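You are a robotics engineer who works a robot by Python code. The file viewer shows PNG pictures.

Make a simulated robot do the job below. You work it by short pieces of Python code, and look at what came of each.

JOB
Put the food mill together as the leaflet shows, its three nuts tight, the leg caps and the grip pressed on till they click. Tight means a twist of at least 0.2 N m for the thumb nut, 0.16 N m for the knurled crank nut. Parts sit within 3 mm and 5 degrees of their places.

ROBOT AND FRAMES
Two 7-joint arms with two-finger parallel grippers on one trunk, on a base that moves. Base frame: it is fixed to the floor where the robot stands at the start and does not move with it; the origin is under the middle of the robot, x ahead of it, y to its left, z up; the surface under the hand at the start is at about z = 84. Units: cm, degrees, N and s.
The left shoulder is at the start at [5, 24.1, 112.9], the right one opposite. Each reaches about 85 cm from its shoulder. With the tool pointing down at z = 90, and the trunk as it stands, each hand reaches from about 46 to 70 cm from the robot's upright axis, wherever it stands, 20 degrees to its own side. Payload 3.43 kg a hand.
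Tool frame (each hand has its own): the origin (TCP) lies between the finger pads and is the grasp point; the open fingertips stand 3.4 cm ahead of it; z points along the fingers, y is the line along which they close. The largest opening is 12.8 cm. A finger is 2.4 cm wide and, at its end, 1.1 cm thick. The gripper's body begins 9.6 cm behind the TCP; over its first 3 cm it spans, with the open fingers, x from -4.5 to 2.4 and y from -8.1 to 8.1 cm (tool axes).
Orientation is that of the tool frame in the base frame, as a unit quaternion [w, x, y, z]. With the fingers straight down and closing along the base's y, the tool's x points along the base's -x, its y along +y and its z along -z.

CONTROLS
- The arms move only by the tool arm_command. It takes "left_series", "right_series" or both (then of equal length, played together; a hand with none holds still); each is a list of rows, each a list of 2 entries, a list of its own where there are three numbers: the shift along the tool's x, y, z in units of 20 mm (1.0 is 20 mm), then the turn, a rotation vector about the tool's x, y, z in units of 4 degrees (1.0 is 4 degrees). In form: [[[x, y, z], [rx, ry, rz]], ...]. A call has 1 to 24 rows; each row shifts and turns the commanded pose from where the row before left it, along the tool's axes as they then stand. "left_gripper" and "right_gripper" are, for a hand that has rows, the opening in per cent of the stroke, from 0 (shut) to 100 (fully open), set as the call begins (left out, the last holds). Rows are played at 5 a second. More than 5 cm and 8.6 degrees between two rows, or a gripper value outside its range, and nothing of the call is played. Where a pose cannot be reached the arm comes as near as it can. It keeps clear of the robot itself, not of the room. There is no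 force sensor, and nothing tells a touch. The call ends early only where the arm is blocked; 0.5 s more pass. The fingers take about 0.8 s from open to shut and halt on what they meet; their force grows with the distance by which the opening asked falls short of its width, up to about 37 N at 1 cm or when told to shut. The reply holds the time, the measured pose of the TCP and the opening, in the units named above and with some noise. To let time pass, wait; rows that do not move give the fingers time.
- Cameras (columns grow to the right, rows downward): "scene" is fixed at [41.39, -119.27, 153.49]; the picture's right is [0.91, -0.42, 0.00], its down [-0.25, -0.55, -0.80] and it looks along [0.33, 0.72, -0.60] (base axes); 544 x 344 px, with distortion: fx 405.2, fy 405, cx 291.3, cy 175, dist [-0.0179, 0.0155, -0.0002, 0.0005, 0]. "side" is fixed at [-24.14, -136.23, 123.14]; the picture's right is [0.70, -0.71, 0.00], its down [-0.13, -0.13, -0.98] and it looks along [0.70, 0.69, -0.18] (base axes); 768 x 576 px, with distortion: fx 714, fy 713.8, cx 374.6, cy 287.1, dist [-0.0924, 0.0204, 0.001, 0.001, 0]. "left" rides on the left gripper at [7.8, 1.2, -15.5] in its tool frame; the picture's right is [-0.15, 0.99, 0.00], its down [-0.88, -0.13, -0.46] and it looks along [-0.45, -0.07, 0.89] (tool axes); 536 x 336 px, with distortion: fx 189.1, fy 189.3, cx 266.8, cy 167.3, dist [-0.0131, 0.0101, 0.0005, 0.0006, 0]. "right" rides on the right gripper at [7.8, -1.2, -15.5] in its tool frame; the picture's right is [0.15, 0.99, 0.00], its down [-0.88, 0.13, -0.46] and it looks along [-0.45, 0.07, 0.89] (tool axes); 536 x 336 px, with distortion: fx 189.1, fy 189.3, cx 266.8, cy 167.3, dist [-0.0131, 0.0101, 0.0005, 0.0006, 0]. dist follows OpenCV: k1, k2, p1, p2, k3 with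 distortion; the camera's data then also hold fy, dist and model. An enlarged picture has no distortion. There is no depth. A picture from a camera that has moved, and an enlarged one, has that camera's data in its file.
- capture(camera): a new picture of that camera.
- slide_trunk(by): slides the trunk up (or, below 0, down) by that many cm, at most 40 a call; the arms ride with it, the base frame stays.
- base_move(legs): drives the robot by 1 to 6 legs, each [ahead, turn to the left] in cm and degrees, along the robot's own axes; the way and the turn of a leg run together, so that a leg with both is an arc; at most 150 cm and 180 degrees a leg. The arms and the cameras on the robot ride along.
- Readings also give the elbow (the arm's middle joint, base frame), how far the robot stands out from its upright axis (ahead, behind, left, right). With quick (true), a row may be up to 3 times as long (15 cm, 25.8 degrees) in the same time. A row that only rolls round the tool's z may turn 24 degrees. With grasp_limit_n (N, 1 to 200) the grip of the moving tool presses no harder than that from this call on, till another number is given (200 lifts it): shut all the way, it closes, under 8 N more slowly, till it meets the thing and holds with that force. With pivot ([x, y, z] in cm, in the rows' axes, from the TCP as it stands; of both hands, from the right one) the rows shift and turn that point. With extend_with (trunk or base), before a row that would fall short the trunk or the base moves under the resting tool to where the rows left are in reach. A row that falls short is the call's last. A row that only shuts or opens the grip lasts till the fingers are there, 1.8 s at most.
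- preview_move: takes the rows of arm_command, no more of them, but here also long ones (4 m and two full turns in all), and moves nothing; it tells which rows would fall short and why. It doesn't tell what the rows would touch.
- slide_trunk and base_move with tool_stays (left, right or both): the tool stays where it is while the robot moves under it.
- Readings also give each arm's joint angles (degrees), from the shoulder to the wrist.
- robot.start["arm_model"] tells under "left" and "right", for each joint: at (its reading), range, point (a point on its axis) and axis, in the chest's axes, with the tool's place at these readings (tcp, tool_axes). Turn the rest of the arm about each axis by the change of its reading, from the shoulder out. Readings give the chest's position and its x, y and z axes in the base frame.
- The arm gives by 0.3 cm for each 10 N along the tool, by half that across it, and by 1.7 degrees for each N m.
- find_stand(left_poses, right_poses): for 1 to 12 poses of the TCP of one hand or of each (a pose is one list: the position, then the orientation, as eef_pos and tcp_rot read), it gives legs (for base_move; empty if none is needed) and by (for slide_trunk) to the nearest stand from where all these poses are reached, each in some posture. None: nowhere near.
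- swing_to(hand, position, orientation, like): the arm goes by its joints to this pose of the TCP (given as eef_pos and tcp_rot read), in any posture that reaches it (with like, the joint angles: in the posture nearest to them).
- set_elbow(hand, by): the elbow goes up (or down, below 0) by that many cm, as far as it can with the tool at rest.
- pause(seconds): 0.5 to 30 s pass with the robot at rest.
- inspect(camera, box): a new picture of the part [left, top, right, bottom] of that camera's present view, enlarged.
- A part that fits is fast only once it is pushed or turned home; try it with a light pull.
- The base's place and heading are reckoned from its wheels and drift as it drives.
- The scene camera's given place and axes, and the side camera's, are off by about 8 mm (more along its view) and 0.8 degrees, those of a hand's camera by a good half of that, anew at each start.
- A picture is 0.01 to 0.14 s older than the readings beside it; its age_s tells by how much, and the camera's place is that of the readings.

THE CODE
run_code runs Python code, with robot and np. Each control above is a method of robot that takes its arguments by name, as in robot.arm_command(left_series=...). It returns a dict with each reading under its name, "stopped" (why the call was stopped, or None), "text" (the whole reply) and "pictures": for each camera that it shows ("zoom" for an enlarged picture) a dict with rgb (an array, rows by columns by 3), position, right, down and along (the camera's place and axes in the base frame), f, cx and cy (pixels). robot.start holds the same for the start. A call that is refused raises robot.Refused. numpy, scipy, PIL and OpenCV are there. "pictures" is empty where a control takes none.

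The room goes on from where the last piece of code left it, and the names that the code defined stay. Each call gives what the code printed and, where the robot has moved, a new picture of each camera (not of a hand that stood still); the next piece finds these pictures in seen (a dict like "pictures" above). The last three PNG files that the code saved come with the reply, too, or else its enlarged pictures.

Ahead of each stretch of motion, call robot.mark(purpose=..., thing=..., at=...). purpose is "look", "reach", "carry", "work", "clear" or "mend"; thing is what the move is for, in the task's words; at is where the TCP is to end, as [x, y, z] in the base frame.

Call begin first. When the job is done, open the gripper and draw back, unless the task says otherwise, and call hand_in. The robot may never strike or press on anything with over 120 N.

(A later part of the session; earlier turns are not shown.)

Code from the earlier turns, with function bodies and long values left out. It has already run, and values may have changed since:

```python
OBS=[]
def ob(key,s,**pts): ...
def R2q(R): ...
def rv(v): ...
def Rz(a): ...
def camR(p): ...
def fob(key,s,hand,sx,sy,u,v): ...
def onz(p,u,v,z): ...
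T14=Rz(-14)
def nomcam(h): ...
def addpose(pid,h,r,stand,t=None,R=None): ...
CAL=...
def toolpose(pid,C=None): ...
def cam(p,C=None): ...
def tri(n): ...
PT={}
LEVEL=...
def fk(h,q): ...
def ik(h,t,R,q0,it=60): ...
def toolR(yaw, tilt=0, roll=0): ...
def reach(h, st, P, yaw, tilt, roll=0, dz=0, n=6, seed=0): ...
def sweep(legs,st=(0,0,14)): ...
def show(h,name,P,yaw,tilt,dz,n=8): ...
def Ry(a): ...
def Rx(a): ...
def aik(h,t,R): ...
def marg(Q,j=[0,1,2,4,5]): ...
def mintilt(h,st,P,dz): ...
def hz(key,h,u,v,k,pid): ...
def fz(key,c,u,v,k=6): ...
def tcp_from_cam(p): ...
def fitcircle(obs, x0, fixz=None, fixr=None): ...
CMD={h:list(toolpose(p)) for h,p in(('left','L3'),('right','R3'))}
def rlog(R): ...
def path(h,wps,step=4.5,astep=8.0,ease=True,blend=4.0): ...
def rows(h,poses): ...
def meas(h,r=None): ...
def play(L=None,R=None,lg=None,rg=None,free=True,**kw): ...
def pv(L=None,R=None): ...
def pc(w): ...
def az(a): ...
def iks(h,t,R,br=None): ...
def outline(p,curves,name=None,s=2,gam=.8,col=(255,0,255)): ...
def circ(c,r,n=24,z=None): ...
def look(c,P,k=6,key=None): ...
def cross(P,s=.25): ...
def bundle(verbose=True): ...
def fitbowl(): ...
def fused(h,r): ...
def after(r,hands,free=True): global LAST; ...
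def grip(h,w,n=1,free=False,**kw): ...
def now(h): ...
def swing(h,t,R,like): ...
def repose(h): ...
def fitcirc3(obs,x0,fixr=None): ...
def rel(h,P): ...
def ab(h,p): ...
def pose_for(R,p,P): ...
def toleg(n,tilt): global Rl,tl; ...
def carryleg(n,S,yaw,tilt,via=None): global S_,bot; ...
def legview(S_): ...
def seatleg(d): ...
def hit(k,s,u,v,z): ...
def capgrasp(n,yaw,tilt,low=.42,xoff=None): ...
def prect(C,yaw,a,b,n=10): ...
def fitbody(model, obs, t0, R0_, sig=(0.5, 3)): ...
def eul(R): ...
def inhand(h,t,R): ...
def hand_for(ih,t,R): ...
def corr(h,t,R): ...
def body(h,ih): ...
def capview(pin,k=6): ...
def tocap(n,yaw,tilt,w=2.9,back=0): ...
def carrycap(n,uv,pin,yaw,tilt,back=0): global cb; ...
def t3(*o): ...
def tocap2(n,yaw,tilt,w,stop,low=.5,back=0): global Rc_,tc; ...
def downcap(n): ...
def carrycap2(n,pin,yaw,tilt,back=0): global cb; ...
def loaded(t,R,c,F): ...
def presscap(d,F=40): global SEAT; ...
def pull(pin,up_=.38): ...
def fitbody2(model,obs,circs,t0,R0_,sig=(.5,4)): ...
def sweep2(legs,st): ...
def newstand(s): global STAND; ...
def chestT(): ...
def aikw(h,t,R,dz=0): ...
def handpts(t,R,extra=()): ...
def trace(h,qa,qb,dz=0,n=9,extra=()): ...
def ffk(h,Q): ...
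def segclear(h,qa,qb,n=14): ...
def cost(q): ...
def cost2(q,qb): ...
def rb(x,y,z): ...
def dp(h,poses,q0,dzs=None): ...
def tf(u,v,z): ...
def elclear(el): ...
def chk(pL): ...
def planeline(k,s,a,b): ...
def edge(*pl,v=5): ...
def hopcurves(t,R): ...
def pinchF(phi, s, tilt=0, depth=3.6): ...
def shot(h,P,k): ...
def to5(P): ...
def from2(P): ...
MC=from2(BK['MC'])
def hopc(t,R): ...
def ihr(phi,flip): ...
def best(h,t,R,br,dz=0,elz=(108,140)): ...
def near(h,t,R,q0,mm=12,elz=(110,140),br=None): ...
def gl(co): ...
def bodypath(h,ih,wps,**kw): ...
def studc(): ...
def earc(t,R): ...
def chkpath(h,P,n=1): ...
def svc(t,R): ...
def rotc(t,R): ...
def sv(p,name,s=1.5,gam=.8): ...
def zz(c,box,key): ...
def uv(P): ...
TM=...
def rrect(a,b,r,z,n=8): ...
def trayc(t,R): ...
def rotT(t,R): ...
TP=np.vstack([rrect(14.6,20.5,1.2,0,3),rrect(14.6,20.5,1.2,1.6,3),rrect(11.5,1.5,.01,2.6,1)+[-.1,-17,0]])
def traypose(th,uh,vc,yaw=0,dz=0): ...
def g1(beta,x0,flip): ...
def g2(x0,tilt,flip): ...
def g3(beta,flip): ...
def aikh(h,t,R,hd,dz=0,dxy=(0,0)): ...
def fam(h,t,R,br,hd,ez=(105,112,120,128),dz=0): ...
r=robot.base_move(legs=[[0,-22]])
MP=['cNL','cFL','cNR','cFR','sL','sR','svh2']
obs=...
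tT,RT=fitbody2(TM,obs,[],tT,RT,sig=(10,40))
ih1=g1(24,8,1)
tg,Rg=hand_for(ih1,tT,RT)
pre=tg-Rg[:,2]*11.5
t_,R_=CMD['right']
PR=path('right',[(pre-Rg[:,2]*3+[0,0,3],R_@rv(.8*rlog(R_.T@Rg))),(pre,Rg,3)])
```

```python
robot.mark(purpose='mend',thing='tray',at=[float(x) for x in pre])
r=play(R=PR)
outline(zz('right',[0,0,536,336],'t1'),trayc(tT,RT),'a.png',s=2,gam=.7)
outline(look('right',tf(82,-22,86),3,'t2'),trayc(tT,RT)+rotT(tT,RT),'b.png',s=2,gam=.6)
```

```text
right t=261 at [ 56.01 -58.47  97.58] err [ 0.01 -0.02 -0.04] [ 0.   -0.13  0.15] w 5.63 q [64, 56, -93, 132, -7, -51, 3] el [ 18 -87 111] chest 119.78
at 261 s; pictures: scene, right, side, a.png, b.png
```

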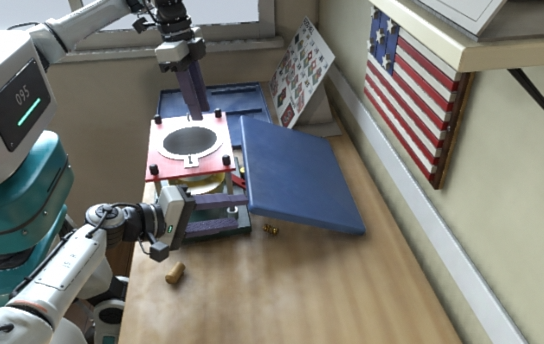

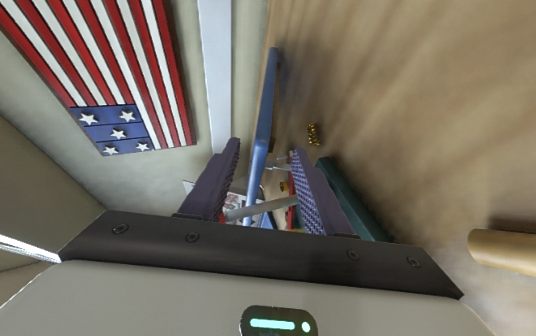

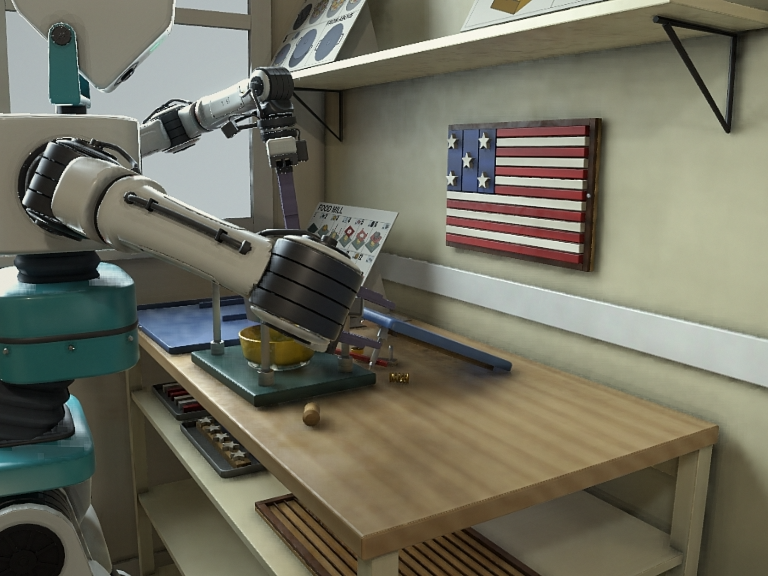

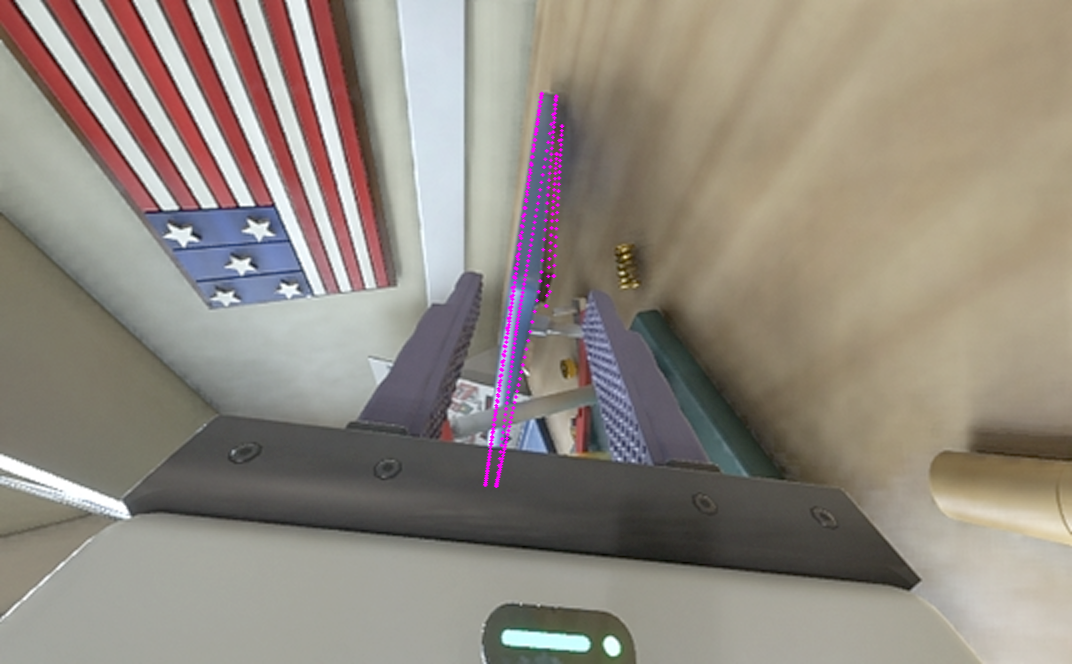

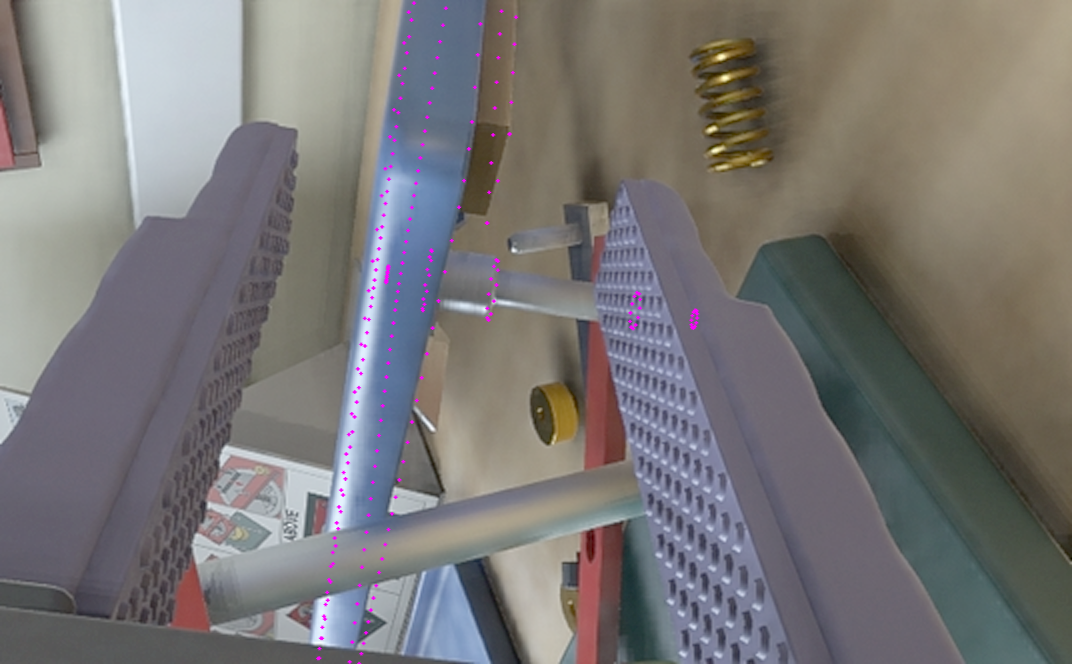

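```python
robot.mark(purpose='mend',thing='tray',at=[float(x) for x in tg])
r=play(R=path('right',[corr('right',tg,Rg)],step=2.2))
if not r['stopped']: r=grip('right',0,grasp_limit_n=200)
ih1=inhand('right',tT,RT)
outline(zz('right',[0,0,536,336],'t3'),[],'a.png',s=2,gam=.7)
outline(look('right',tT+RT@[6.9,-7.55,5],4,'t4'),rotT(tT,RT),'b.png',s=2,gam=.6)
outline(look('side',tT+RT@[6.9,-10,3],5,'t5'),trayc(tT,RT)+rotT(tT,RT),'c.png',s=1.5,gam=.6)
```

```text
right t=263 at [ 66.51 -56.54  93.51] err [-0.05  0.03  0.02] [ 0.12 -0.19  0.16] w 5.63 q [64, 39, -92, 107, -6, -42, 3] el [ 26 -83 109] chest 119.84 
right t=265 at [ 66.52 -56.56  93.54] err [-0.01 -0.01  0.04] [ 0.36 -0.34 -0.25] w 2.78 q [64, 39, -92, 107, -6, -43, 4] el [ 26 -83 109] chest 119.83
at 265 s; pictures: scene, right, side, a.png, b.png, c.png
```

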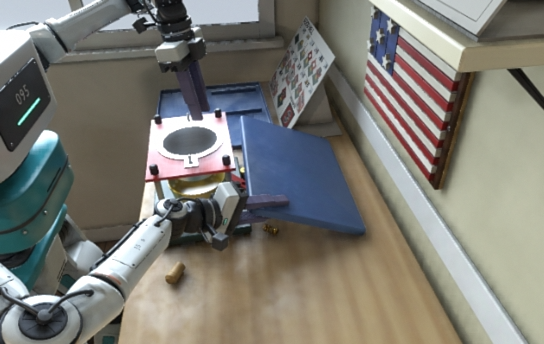

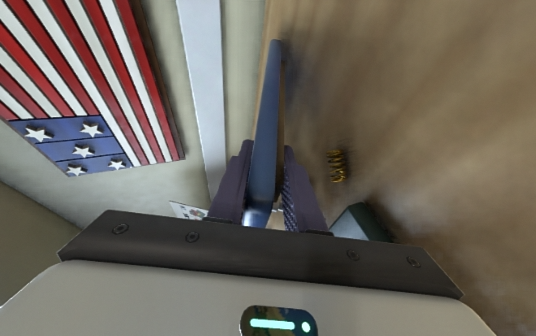

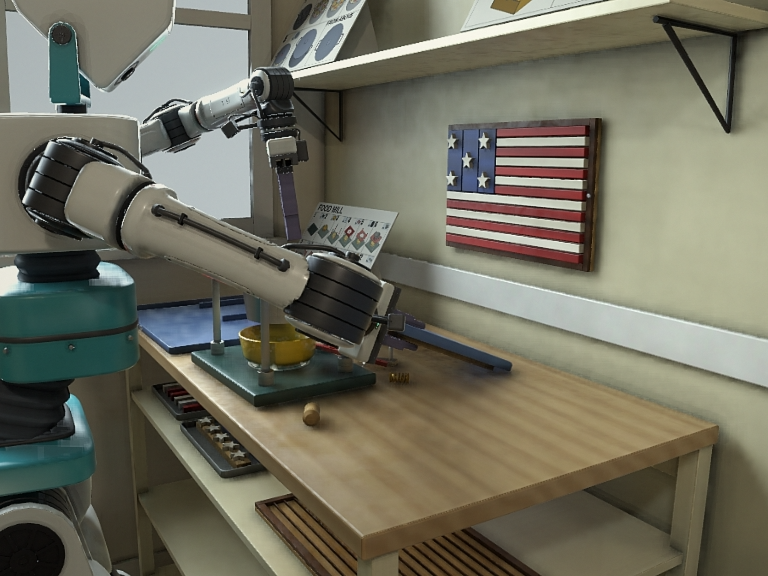

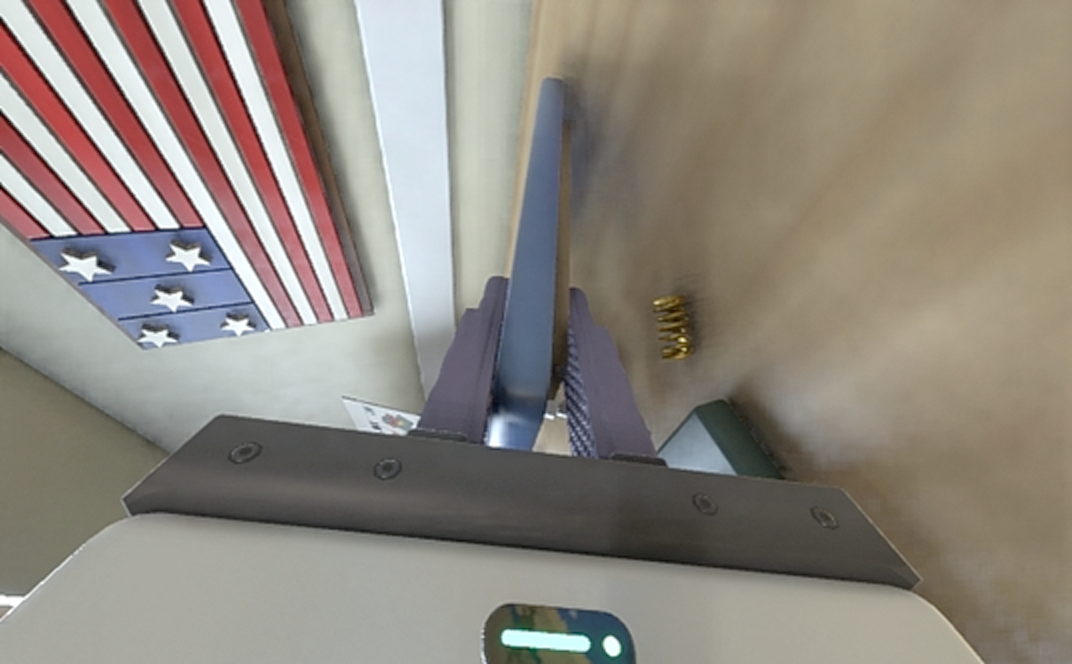

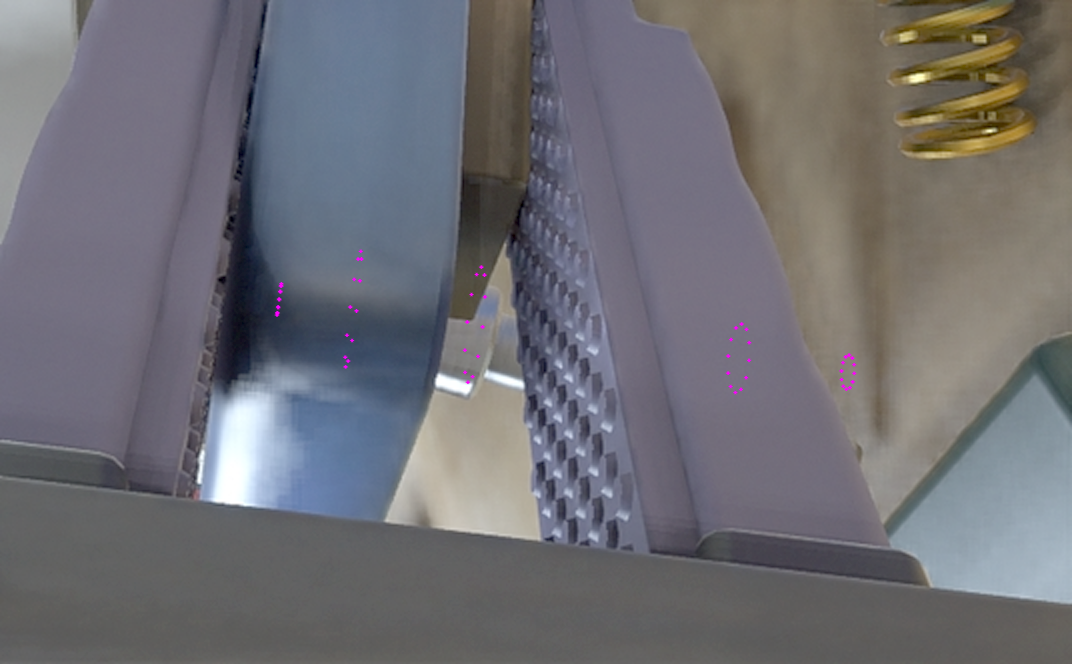

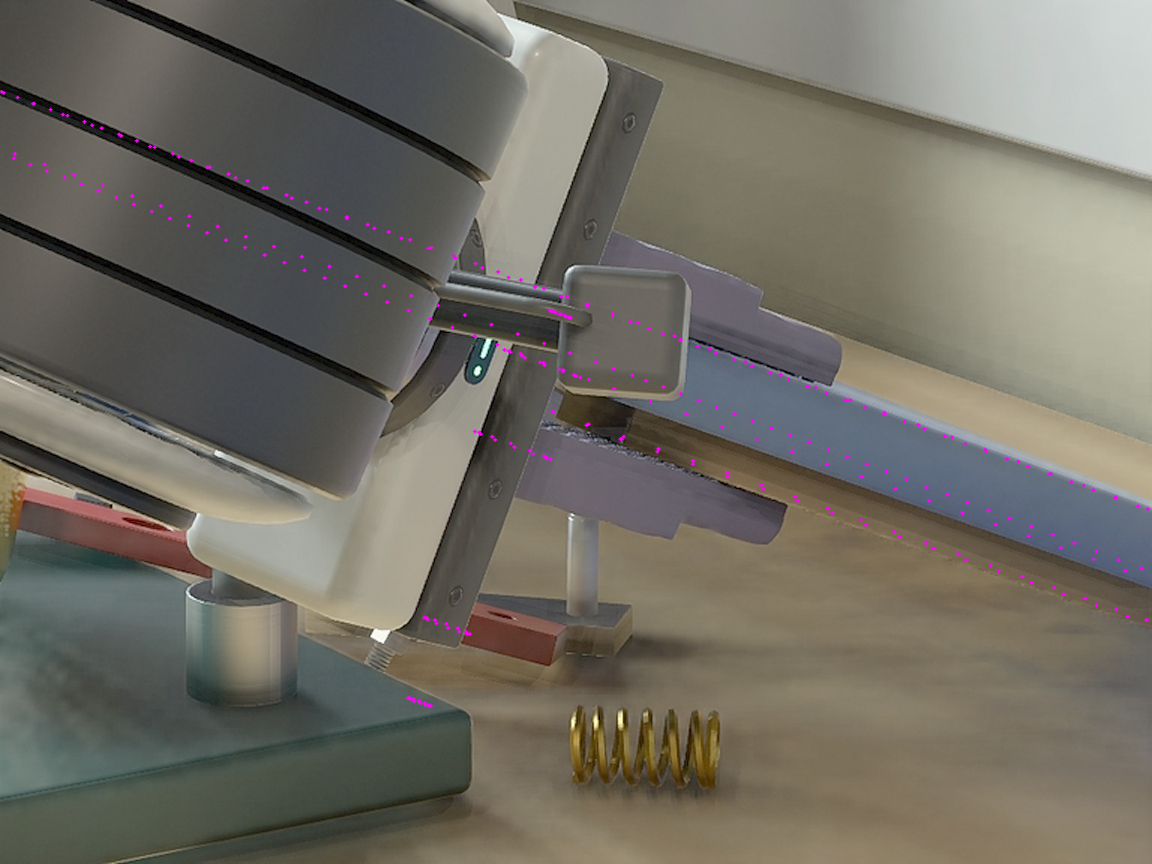

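```python
H0=tT+RT@[-14.6,0,1.55]; ax=RT[:,1]
def hinge(dth,dv=0,du=0,dz=0):
    Q_=rv(np.radians(dth)*ax); return H0+Q_@(tT-H0)+T14@[du,dv,dz],Q_@RT
print(uv(hinge(3)[0]+hinge(3)[1]@[14.6,0,0]),uv(tT+RT@[14.6,0,0]))
ihc=(CMD['right'][1].T@(tT-CMD['right'][0]),CMD['right'][1].T@RT)
PR=[hand_for(ihc,*hinge(a_)) for a_ in(.4,.9,1.4,1.9,2.4,2.8)]
robot.mark(purpose='mend',thing='tray',at=[float(x) for x in PR[-1][0]])
r=play(R=PR,free=False)
t_,R_=body('right',ih1)
outline(look('right',t_+R_@[6.9,-7.55,5],3,'t4'),rotT(t_,R_),'b.png',s=2,gam=.6)
outline(look('side',tT+RT@[6.9,-10,3],5,'t5'),trayc(t_,R_)+rotT(t_,R_),'c.png',s=1.5,gam=.6)
outline(zz('scene',[140,100,380,300],'t6'),trayc(t_,R_),'a.png',s=2)
```

```text
[[ 74.57 -21.32  98.15]] [[ 73.86 -21.31  96.8 ]]
right t=267 at [ 67.07 -56.77  94.53] err [ 0.07 -0.09  0.  ] [ 0.24 -0.43 -0.1 ] w 2.78 q [68, 39, -93, 107, 1, -42, 1] el [ 27 -83 110] chest 119.84
at 267 s; pictures: scene, right, side, b.png, c.png, a.png
```

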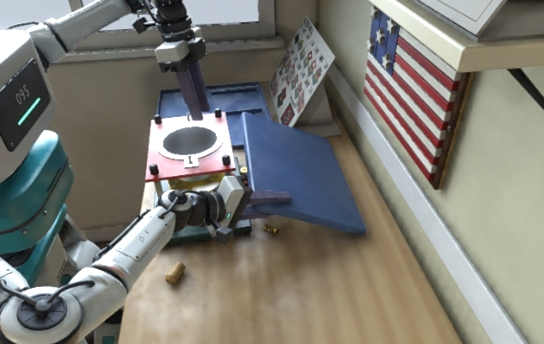

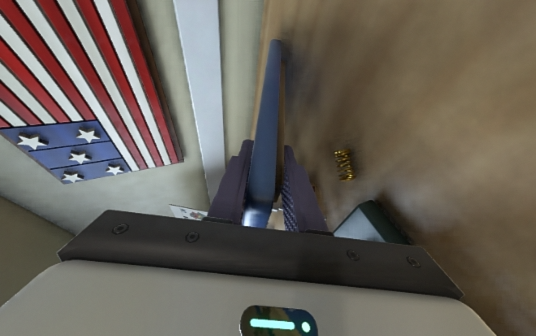

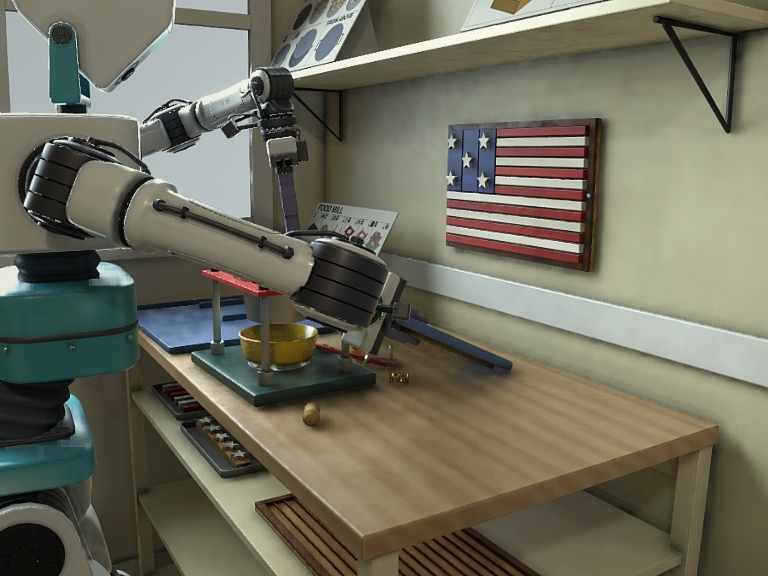

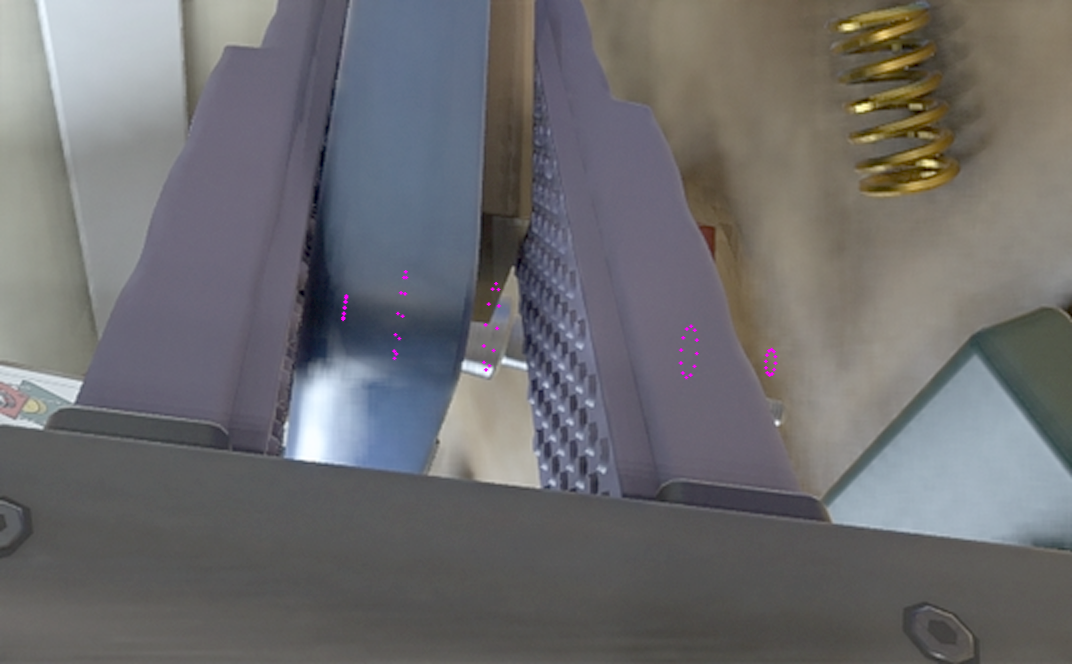

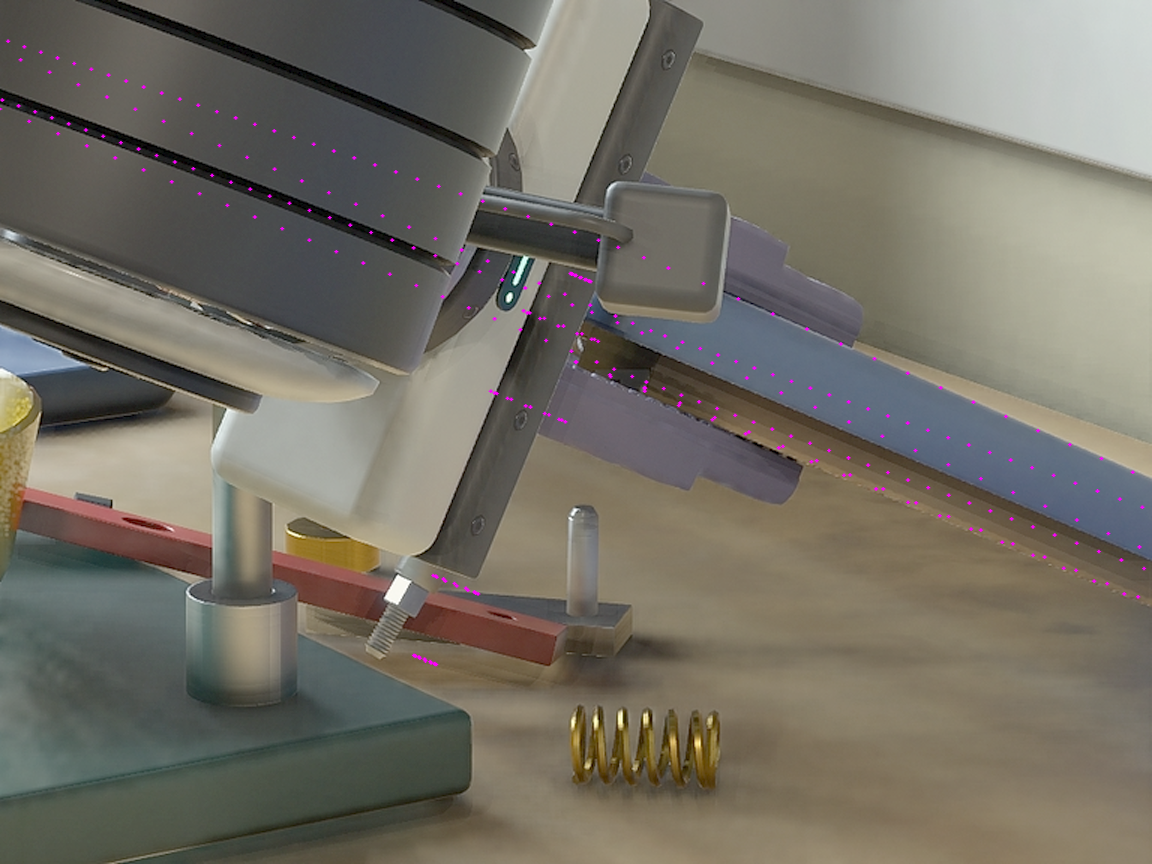

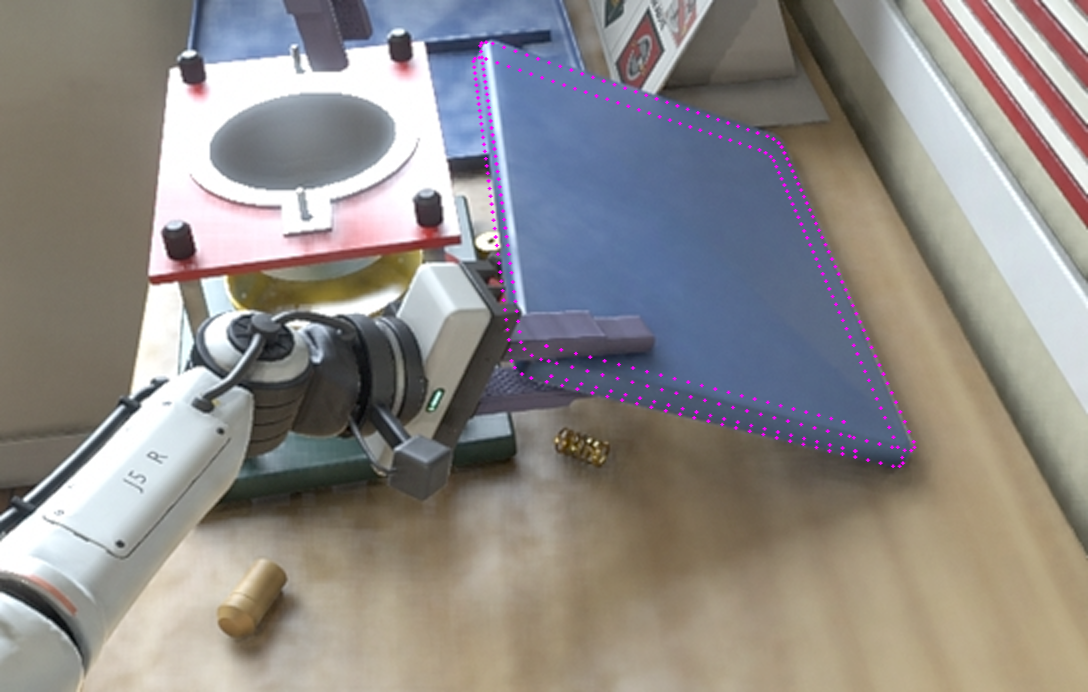

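```python
wps=[(*hinge(8),1.2),(*hinge(15),1.5),(*hinge(21,dz=.2),1.5),(*hinge(22,dv=-6,dz=.4),2.0),(*hinge(22,dv=-20,dz=.4),2.5)]
PR,PB=bodypath('right',ihc,wps,astep=3,blend=2)
for (t,R),(tb,Rb) in list(zip(PR,PB))[::3]: print(uv(t)[0],'low',(TP@Rb.T+tb)[:,2].min().round(2),'tip',uv(tb+Rb@[6.9,-7.55,10.65])[0])
rr=robot.preview_move(right_series=rows('right',PR)); print(len(PR),rr['text'])
if 'every row' in rr['text']:
    robot.mark(purpose='mend',thing='tray',at=[float(x) for x in PR[-1][0]])
    r=play(R=PR,free=False)
    t_,R_=body('right',ih1)
    outline(zz('scene',[140,80,440,320],'t6'),trayc(t_,R_),'a.png',s=2)
    outline(zz('left',[0,0,536,336],'t7'),trayc(t_,R_)+rotT(t_,R_),'b.png',s=2,gam=.7)
    outline(zz('side',[300,250,560,445],'t5'),trayc(t_,R_)+rotT(t_,R_),'c.png',s=1.5,gam=.6)
```

```text
[ 79.03 -38.79  95.09] low 83.71 tip [ 76.65 -29.04  85.83]
[ 80.9  -38.81  98.03] low 83.71 tip [ 77.18 -29.03  89.26]
[ 83.06 -39.62 100.81] low 83.95 tip [ 78.15 -29.8   92.69]
[ 83.31 -45.92 101.22] low 84.12 tip [ 78.28 -36.09  93.19]
[ 83.31 -53.04 101.23] low 84.13 tip [ 78.28 -43.21  93.2 ]
[ 83.31 -58.85 101.23] low 84.13 tip [ 78.28 -49.02  93.2 ]
16 every row is in reach
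right t=270 at [ 66.44 -77.19 101.31] err [-0.17  0.07  0.08] [-0.11  0.1  -0.21] w 2.78 q [94, 57, -101, 90, 94, -33, -70] el [ 20 -88 120] chest 119.47
at 270 s; pictures: scene, right, side, a.png, b.png, c.png
```

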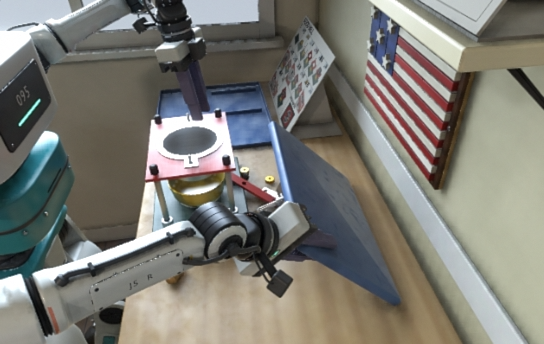

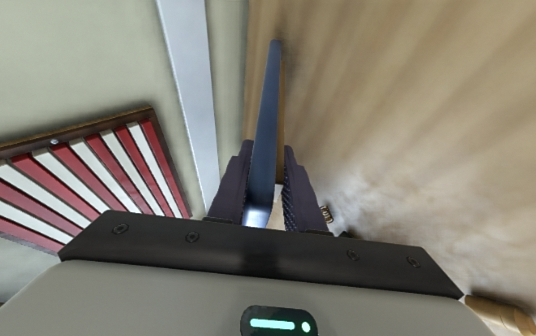

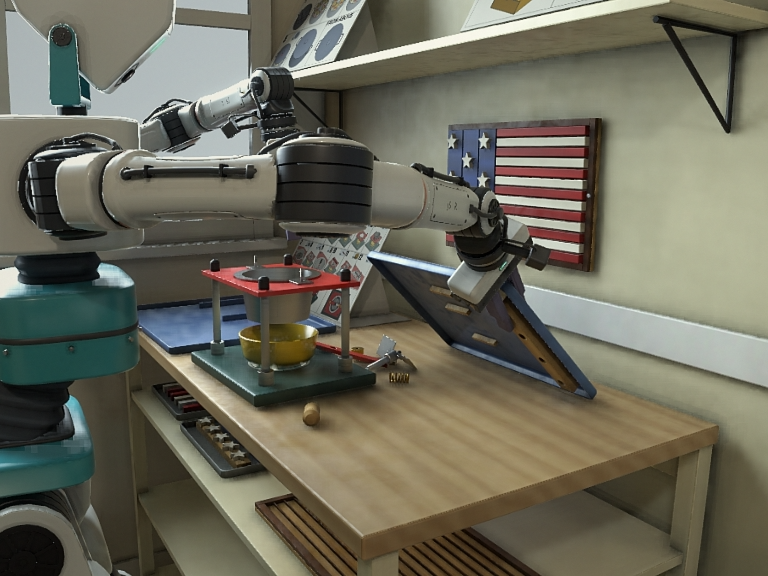

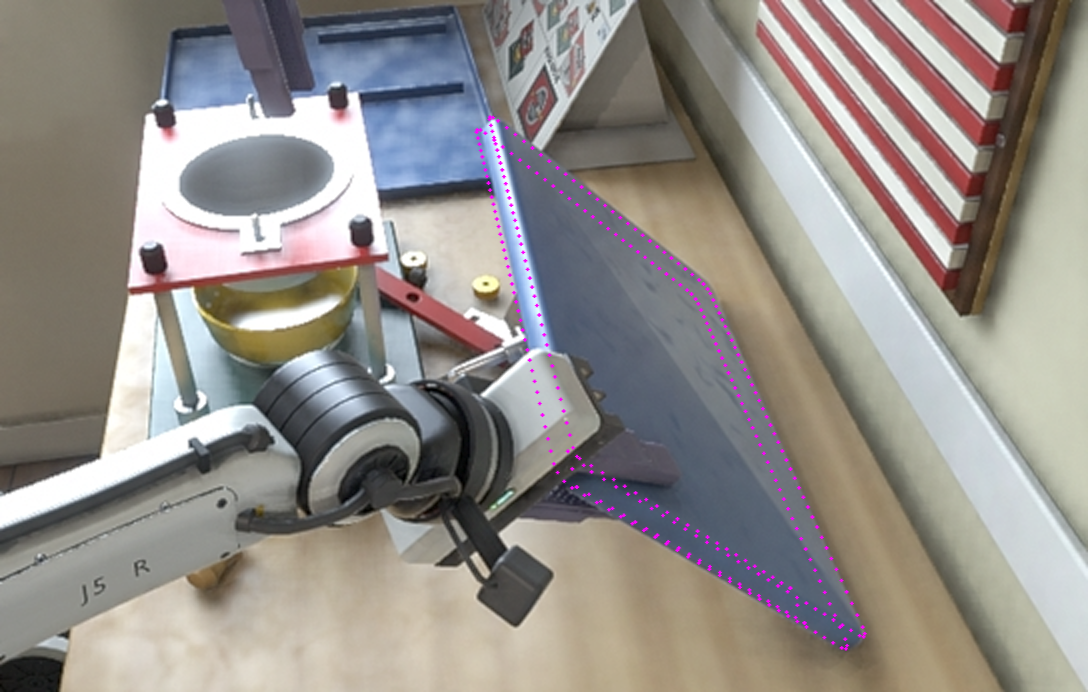

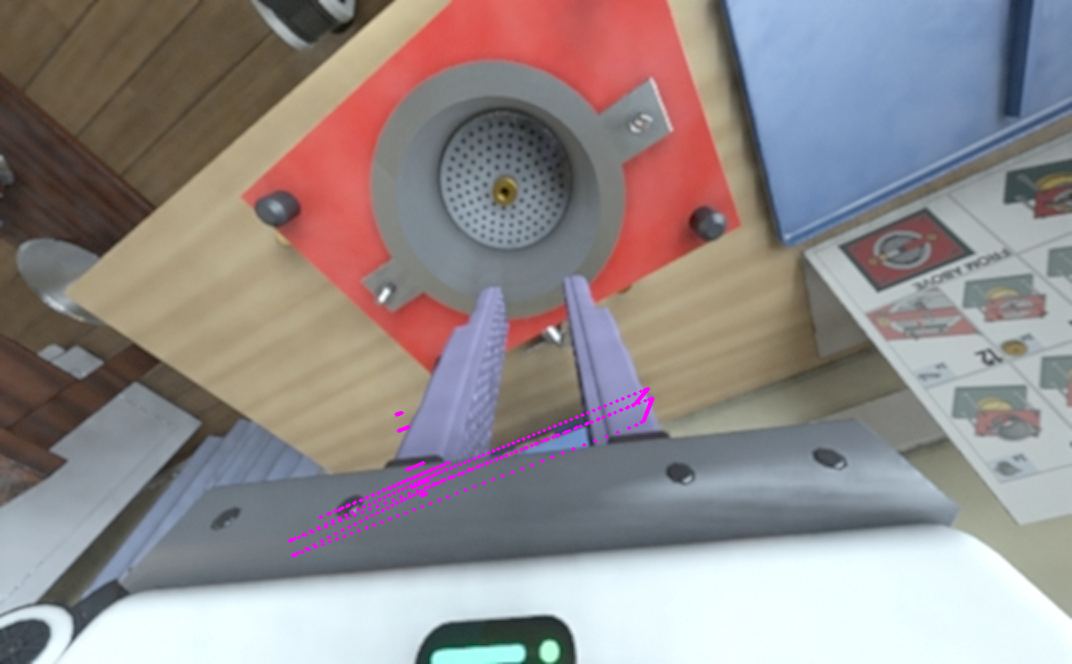

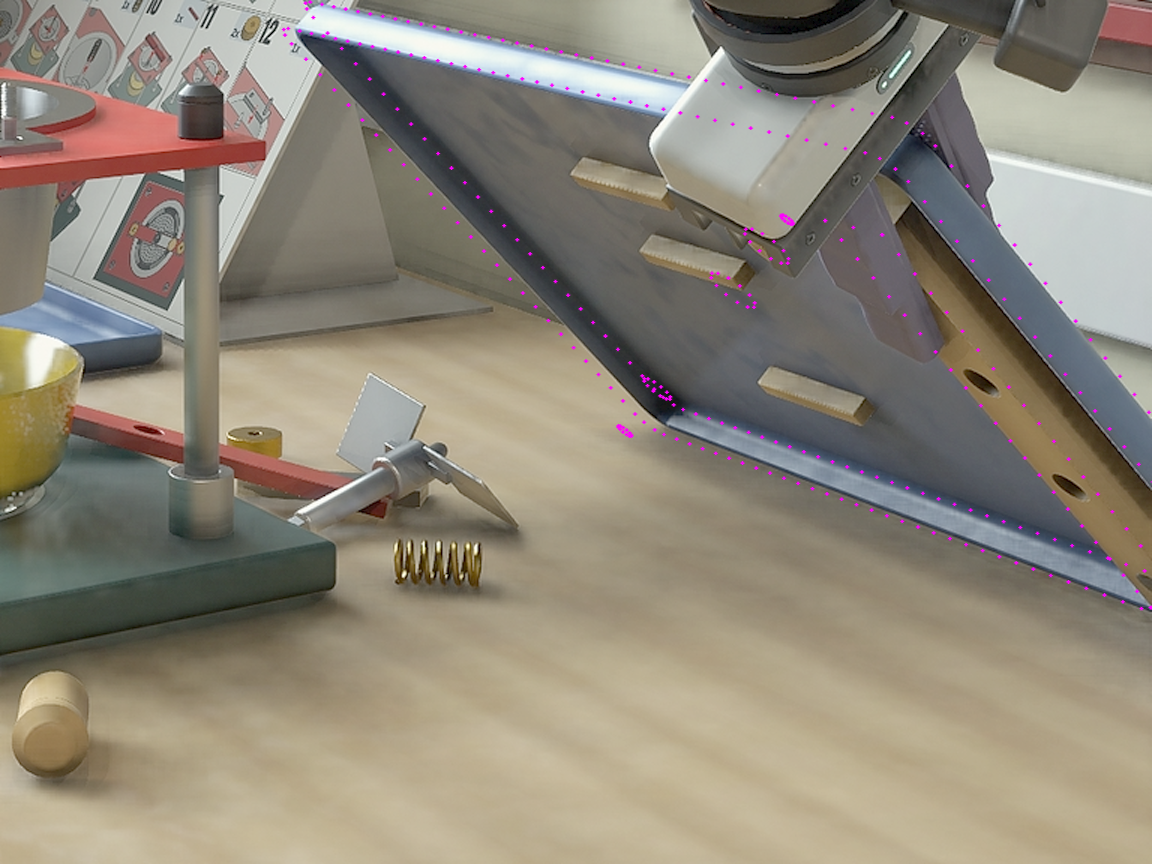

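```python
t_,R_=body('right',ih1)
TM.update(b1a=[-7.15,6.0,1.15],b1b=[-7.15,-.5,1.15],b2a=[2.1,6.0,1.15],b2b=[2.1,-.5,1.15],FLr=[-14.3,20.2,1.6],NLr=[14.3,20.2,1.6])
obs=[('t6',2,{'NL':(496,120),'FL':(712,292),'FR':(862,635)}),('t5',1.5,{'FLr':(668,424),'NLr':(300,36),'b1a':(759,385),'b2a':(641,253)})]
t2,R2=fitbody2(TM,obs,[],t_,R_,sig=(.6,3)); print(uv(t2),eul(T14.T@R2@Ry(180)),uv(t_),eul(T14.T@R_@Ry(180)),'low',(TP@R2.T+t2)[:,2].min())
ih1=inhand('right',t2,R2); ihc=(CMD['right'][1].T@(t2-CMD['right'][0]),CMD['right'][1].T@R2)
wps=[(*traypose(50,100,-55,0,.2),3),(*traypose(56,96,-61,0,.2),2.2),(*traypose(68,86,-61,0,.2),2.2),(*traypose(80,76,-61,0,.15),2.2),(*traypose(90,68,-61,0,0),1.8)]
PR,PB=bodypath('right',ihc,wps,astep=4,blend=3)
for (t,R),(tb,Rb) in list(zip(PR,PB))[::2]: X=uv(TP@Rb.T+tb); print(uv(t)[0],'low',X[:,2].min(),'corner',uv(tb+Rb@[-14.6,20.5,.8])[0])
chkpath('right',PR,3)
tV,RV=traypose(90,68,-61,0,0)
for beta in(25,40):
    t,R=hand_for(g3(beta,1),tV,RV); print(beta,uv(t),uv(handpts(t,R)).round().tolist(),fam('left',t,R,1,-17.3))
pv(R=PR)
```

```text
fit res 6.2
[[ 90.96 -41.57  95.6 ]] [-4.41 44.94 -1.73] [[ 90.62 -41.77  95.64]] [-2.39 45.34 -1.4 ] low 83.7384487095329
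[ 83.52 -60.5  101.39] low 83.81 corner [101.62 -23.36  84.35]
[ 84.26 -66.49 101.94] low 84.1 corner [100.84 -28.77  84.63]
[ 84.77 -71.71 102.44] low 84.37 corner [ 99.99 -33.54  84.88]
[ 84.   -75.78 103.19] low 84.43 corner [ 98.02 -37.49  84.91]
[ 81.72 -78.61 104.35] low 84.39 corner [ 93.93 -40.31  84.81]
[ 78.4  -78.8  105.59] low 84.38 corner [ 88.14 -40.5   84.72]
[ 75.12 -78.8  106.52] low 84.36 corner [ 82.19 -40.5   84.59]
[ 72.22 -78.8  107.08] low 84.34 corner [ 76.75 -40.5   84.49]
[ 69.65 -78.8  107.27] low 84.26 corner [ 71.69 -40.5   84.33]
[ 67.81 -78.8  107.29] low 84.25 corner [ 68.   -40.5   84.25]
[ 66.4 -78.9 101.4] low 93.6 ([94, 57, -101, 86, 100, -34, -77], array([ 20., -88., 121.]))
[ 65.3 -87.9 102.2] low 94.6 ([92, 57, -95, 67, 121, -48, -105], array([ 20., -88., 120.]))
[ 63.2 -93.9 103.2] low 95.8 ([91, 54, -90, 49, 124, -63, -116], array([ 21., -88., 120.]))
[ 58.6 -95.8 105. ] low 98.3 ([95, 55, -90, 44, 121, -77, -113], array([ 21., -88., 121.]))
[ 53.8 -94.6 106.5] low 100.9 ([100, 57, -92, 48, 118, -88, -105], array([ 20., -88., 123.]))
[ 49.8 -93.6 107.2] low 102.7 ([102, 58, -93, 50, 117, -97, -100], array([ 19., -88., 123.]))
[ 46.7 -92.9 107.3] low 103.7 ([103, 59, -93, 51, 116, -104, -96], array([ 19., -88., 123.]))
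[ 46.7 -92.9 107.3] low 103.7 ([103, 59, -93, 51, 116, -104, -96], array([ 19., -88., 123.]))
25 [[ 68.   -40.7  110.85]] [[76.0, -30.0, 111.0], [76.0, -26.0, 113.0], [60.0, -30.0, 111.0], [60.0, -26.0, 113.0], [76.0, -33.0, 117.0], [76.0, -29.0, 119.0], [60.0, -33.0, 117.0], [60.0, -29.0, 119.0], [76.0, -43.0, 108.0], [60.0, -43.0, 108.0], [76.0, -44.0, 110.0], [60.0, -44.0, 110.0], [68.0, -31.0, 127.0]] z105 m42 [58, 20, -42, 97, -89, 67, -29] | z112 m53 [74, 31, -67, 97, -71, 48, -33] | z120 m56 [91, 34, -89, 97, -49, 35, -45] | z128 m34 [108, 31, -112, 97, -14, 27, -70]
40 [[ 68.   -40.7  110.85]] [[76.0, -30.0, 114.0], [76.0, -27.0, 116.0], [60.0, -30.0, 114.0], [60.0, -27.0, 116.0], [76.0, -35.0, 119.0], [76.0, -32.0, 122.0], [60.0, -35.0, 119.0], [60.0, -32.0, 122.0], [76.0, -43.0, 108.0], [60.0, -43.0, 108.0], [76.0, -44.0, 110.0], [60.0, -44.0, 110.0], [68.0, -35.0, 129.0]] z105 m21 [59, 5, -31, 92, -108, 93, -25] | z112 m43 [74, 20, -55, 92, -87, 72, -22] | z120 m50 [92, 27, -80, 92, -68, 54, -26] | z128 m45 [108, 27, -102, 92, -47, 42, -37]
19 rows: every row is in reach
at 270 s; pictures: scene, side
```

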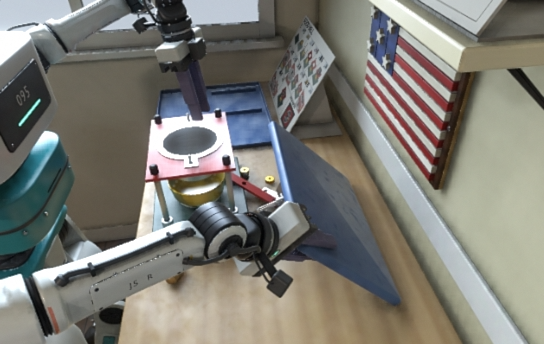

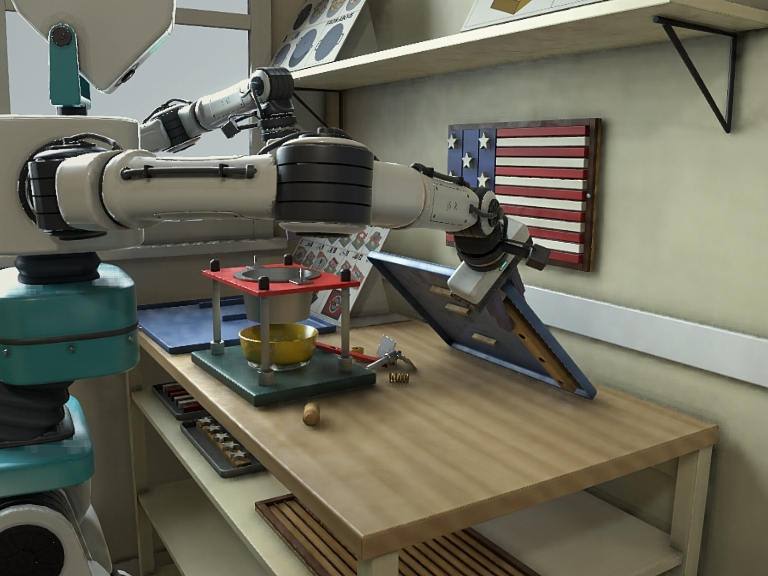

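```python
ih3=g3(35,1); tg3,Rg3=hand_for(ih3,tV,RV); pre3=tg3-Rg3[:,2]*8
PL=path('left',[(pre3,Rg3)],astep=7); print(len(PL),uv(pre3)); chkpath('left',PL,3)
PL=[tuple(CMD['left'])]*(len(PR)-len(PL))+PL
rr=robot.preview_move(left_series=rows('left',PL),right_series=rows('right',PR)); print(rr['text'])
if 'every row' in rr['text']:
    robot.mark(purpose='mend',thing='tray',at=[float(x) for x in PR[-1][0]])
    r=play(L=PL,R=PR,lg=pc(5.0),free=False)
    t_,R_=body('right',ih1)
    outline(zz('scene',[120,60,440,330],'t6'),trayc(t_,R_),'a.png',s=2)
    outline(zz('left',[0,0,536,336],'t7'),trayc(t_,R_),'b.png',s=2,gam=.7)
    outline(zz('side',[280,180,640,500],'t5'),trayc(t_,R_),'c.png',s=1.5,gam=.6)
```

```text
19 [[ 68.   -34.15 115.44]]
[ 57.6 -36.9 112.3] low 108.5 ([109, 33, -84, 101, -75, 97, -126], array([ 53.,  -6., 129.]))
[ 57.6 -39.1 112.8] low 108.1 ([109, 31, -85, 92, -67, 95, -114], array([ 53.,  -7., 128.]))
[ 57.6 -41.3 113.4] low 107.9 ([108, 31, -87, 86, -59, 91, -101], array([ 53.,  -7., 128.]))
[ 57.6 -43.4 113.9] low 108.3 ([107, 32, -89, 84, -52, 83, -88], array([ 53.,  -7., 128.]))
[ 57.7 -45.6 114.5] low 109.3 ([106, 34, -90, 86, -46, 73, -73], array([ 53.,  -5., 127.]))
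[ 57.7 -47.8 115. ] low 110.9 ([105, 37, -91, 91, -44, 61, -57], array([ 53.,  -4., 126.]))
[ 57.7 -49.6 115.4] low 112.5 ([104, 40, -91, 97, -47, 49, -40], array([ 53.,  -3., 125.]))
[ 57.7 -49.6 115.4] low 112.5 ([104, 40, -91, 97, -47, 49, -40], array([ 53.,  -3., 125.]))
every row is in reach
left t=274 at [ 57.74 -49.73 115.33] err [ 0.02 -0.14 -0.11] [-0.04  0.01 -0.29] w 5.0 q [99, 40, -86, 97, -52, 52, -37] el [ 53  -3 124] chest 119.52 
right t=274 at [ 46.79 -92.9  107.5 ] err [ 0.07 -0.04  0.22] [-0.84 -0.51 -0.61] w 2.78 q [106, 59, -99, 52, 119, -102, -96] el [ 18 -89 124] chest 119.52
at 274 s; pictures: scene, right, left, side, a.png, b.png, c.png
```

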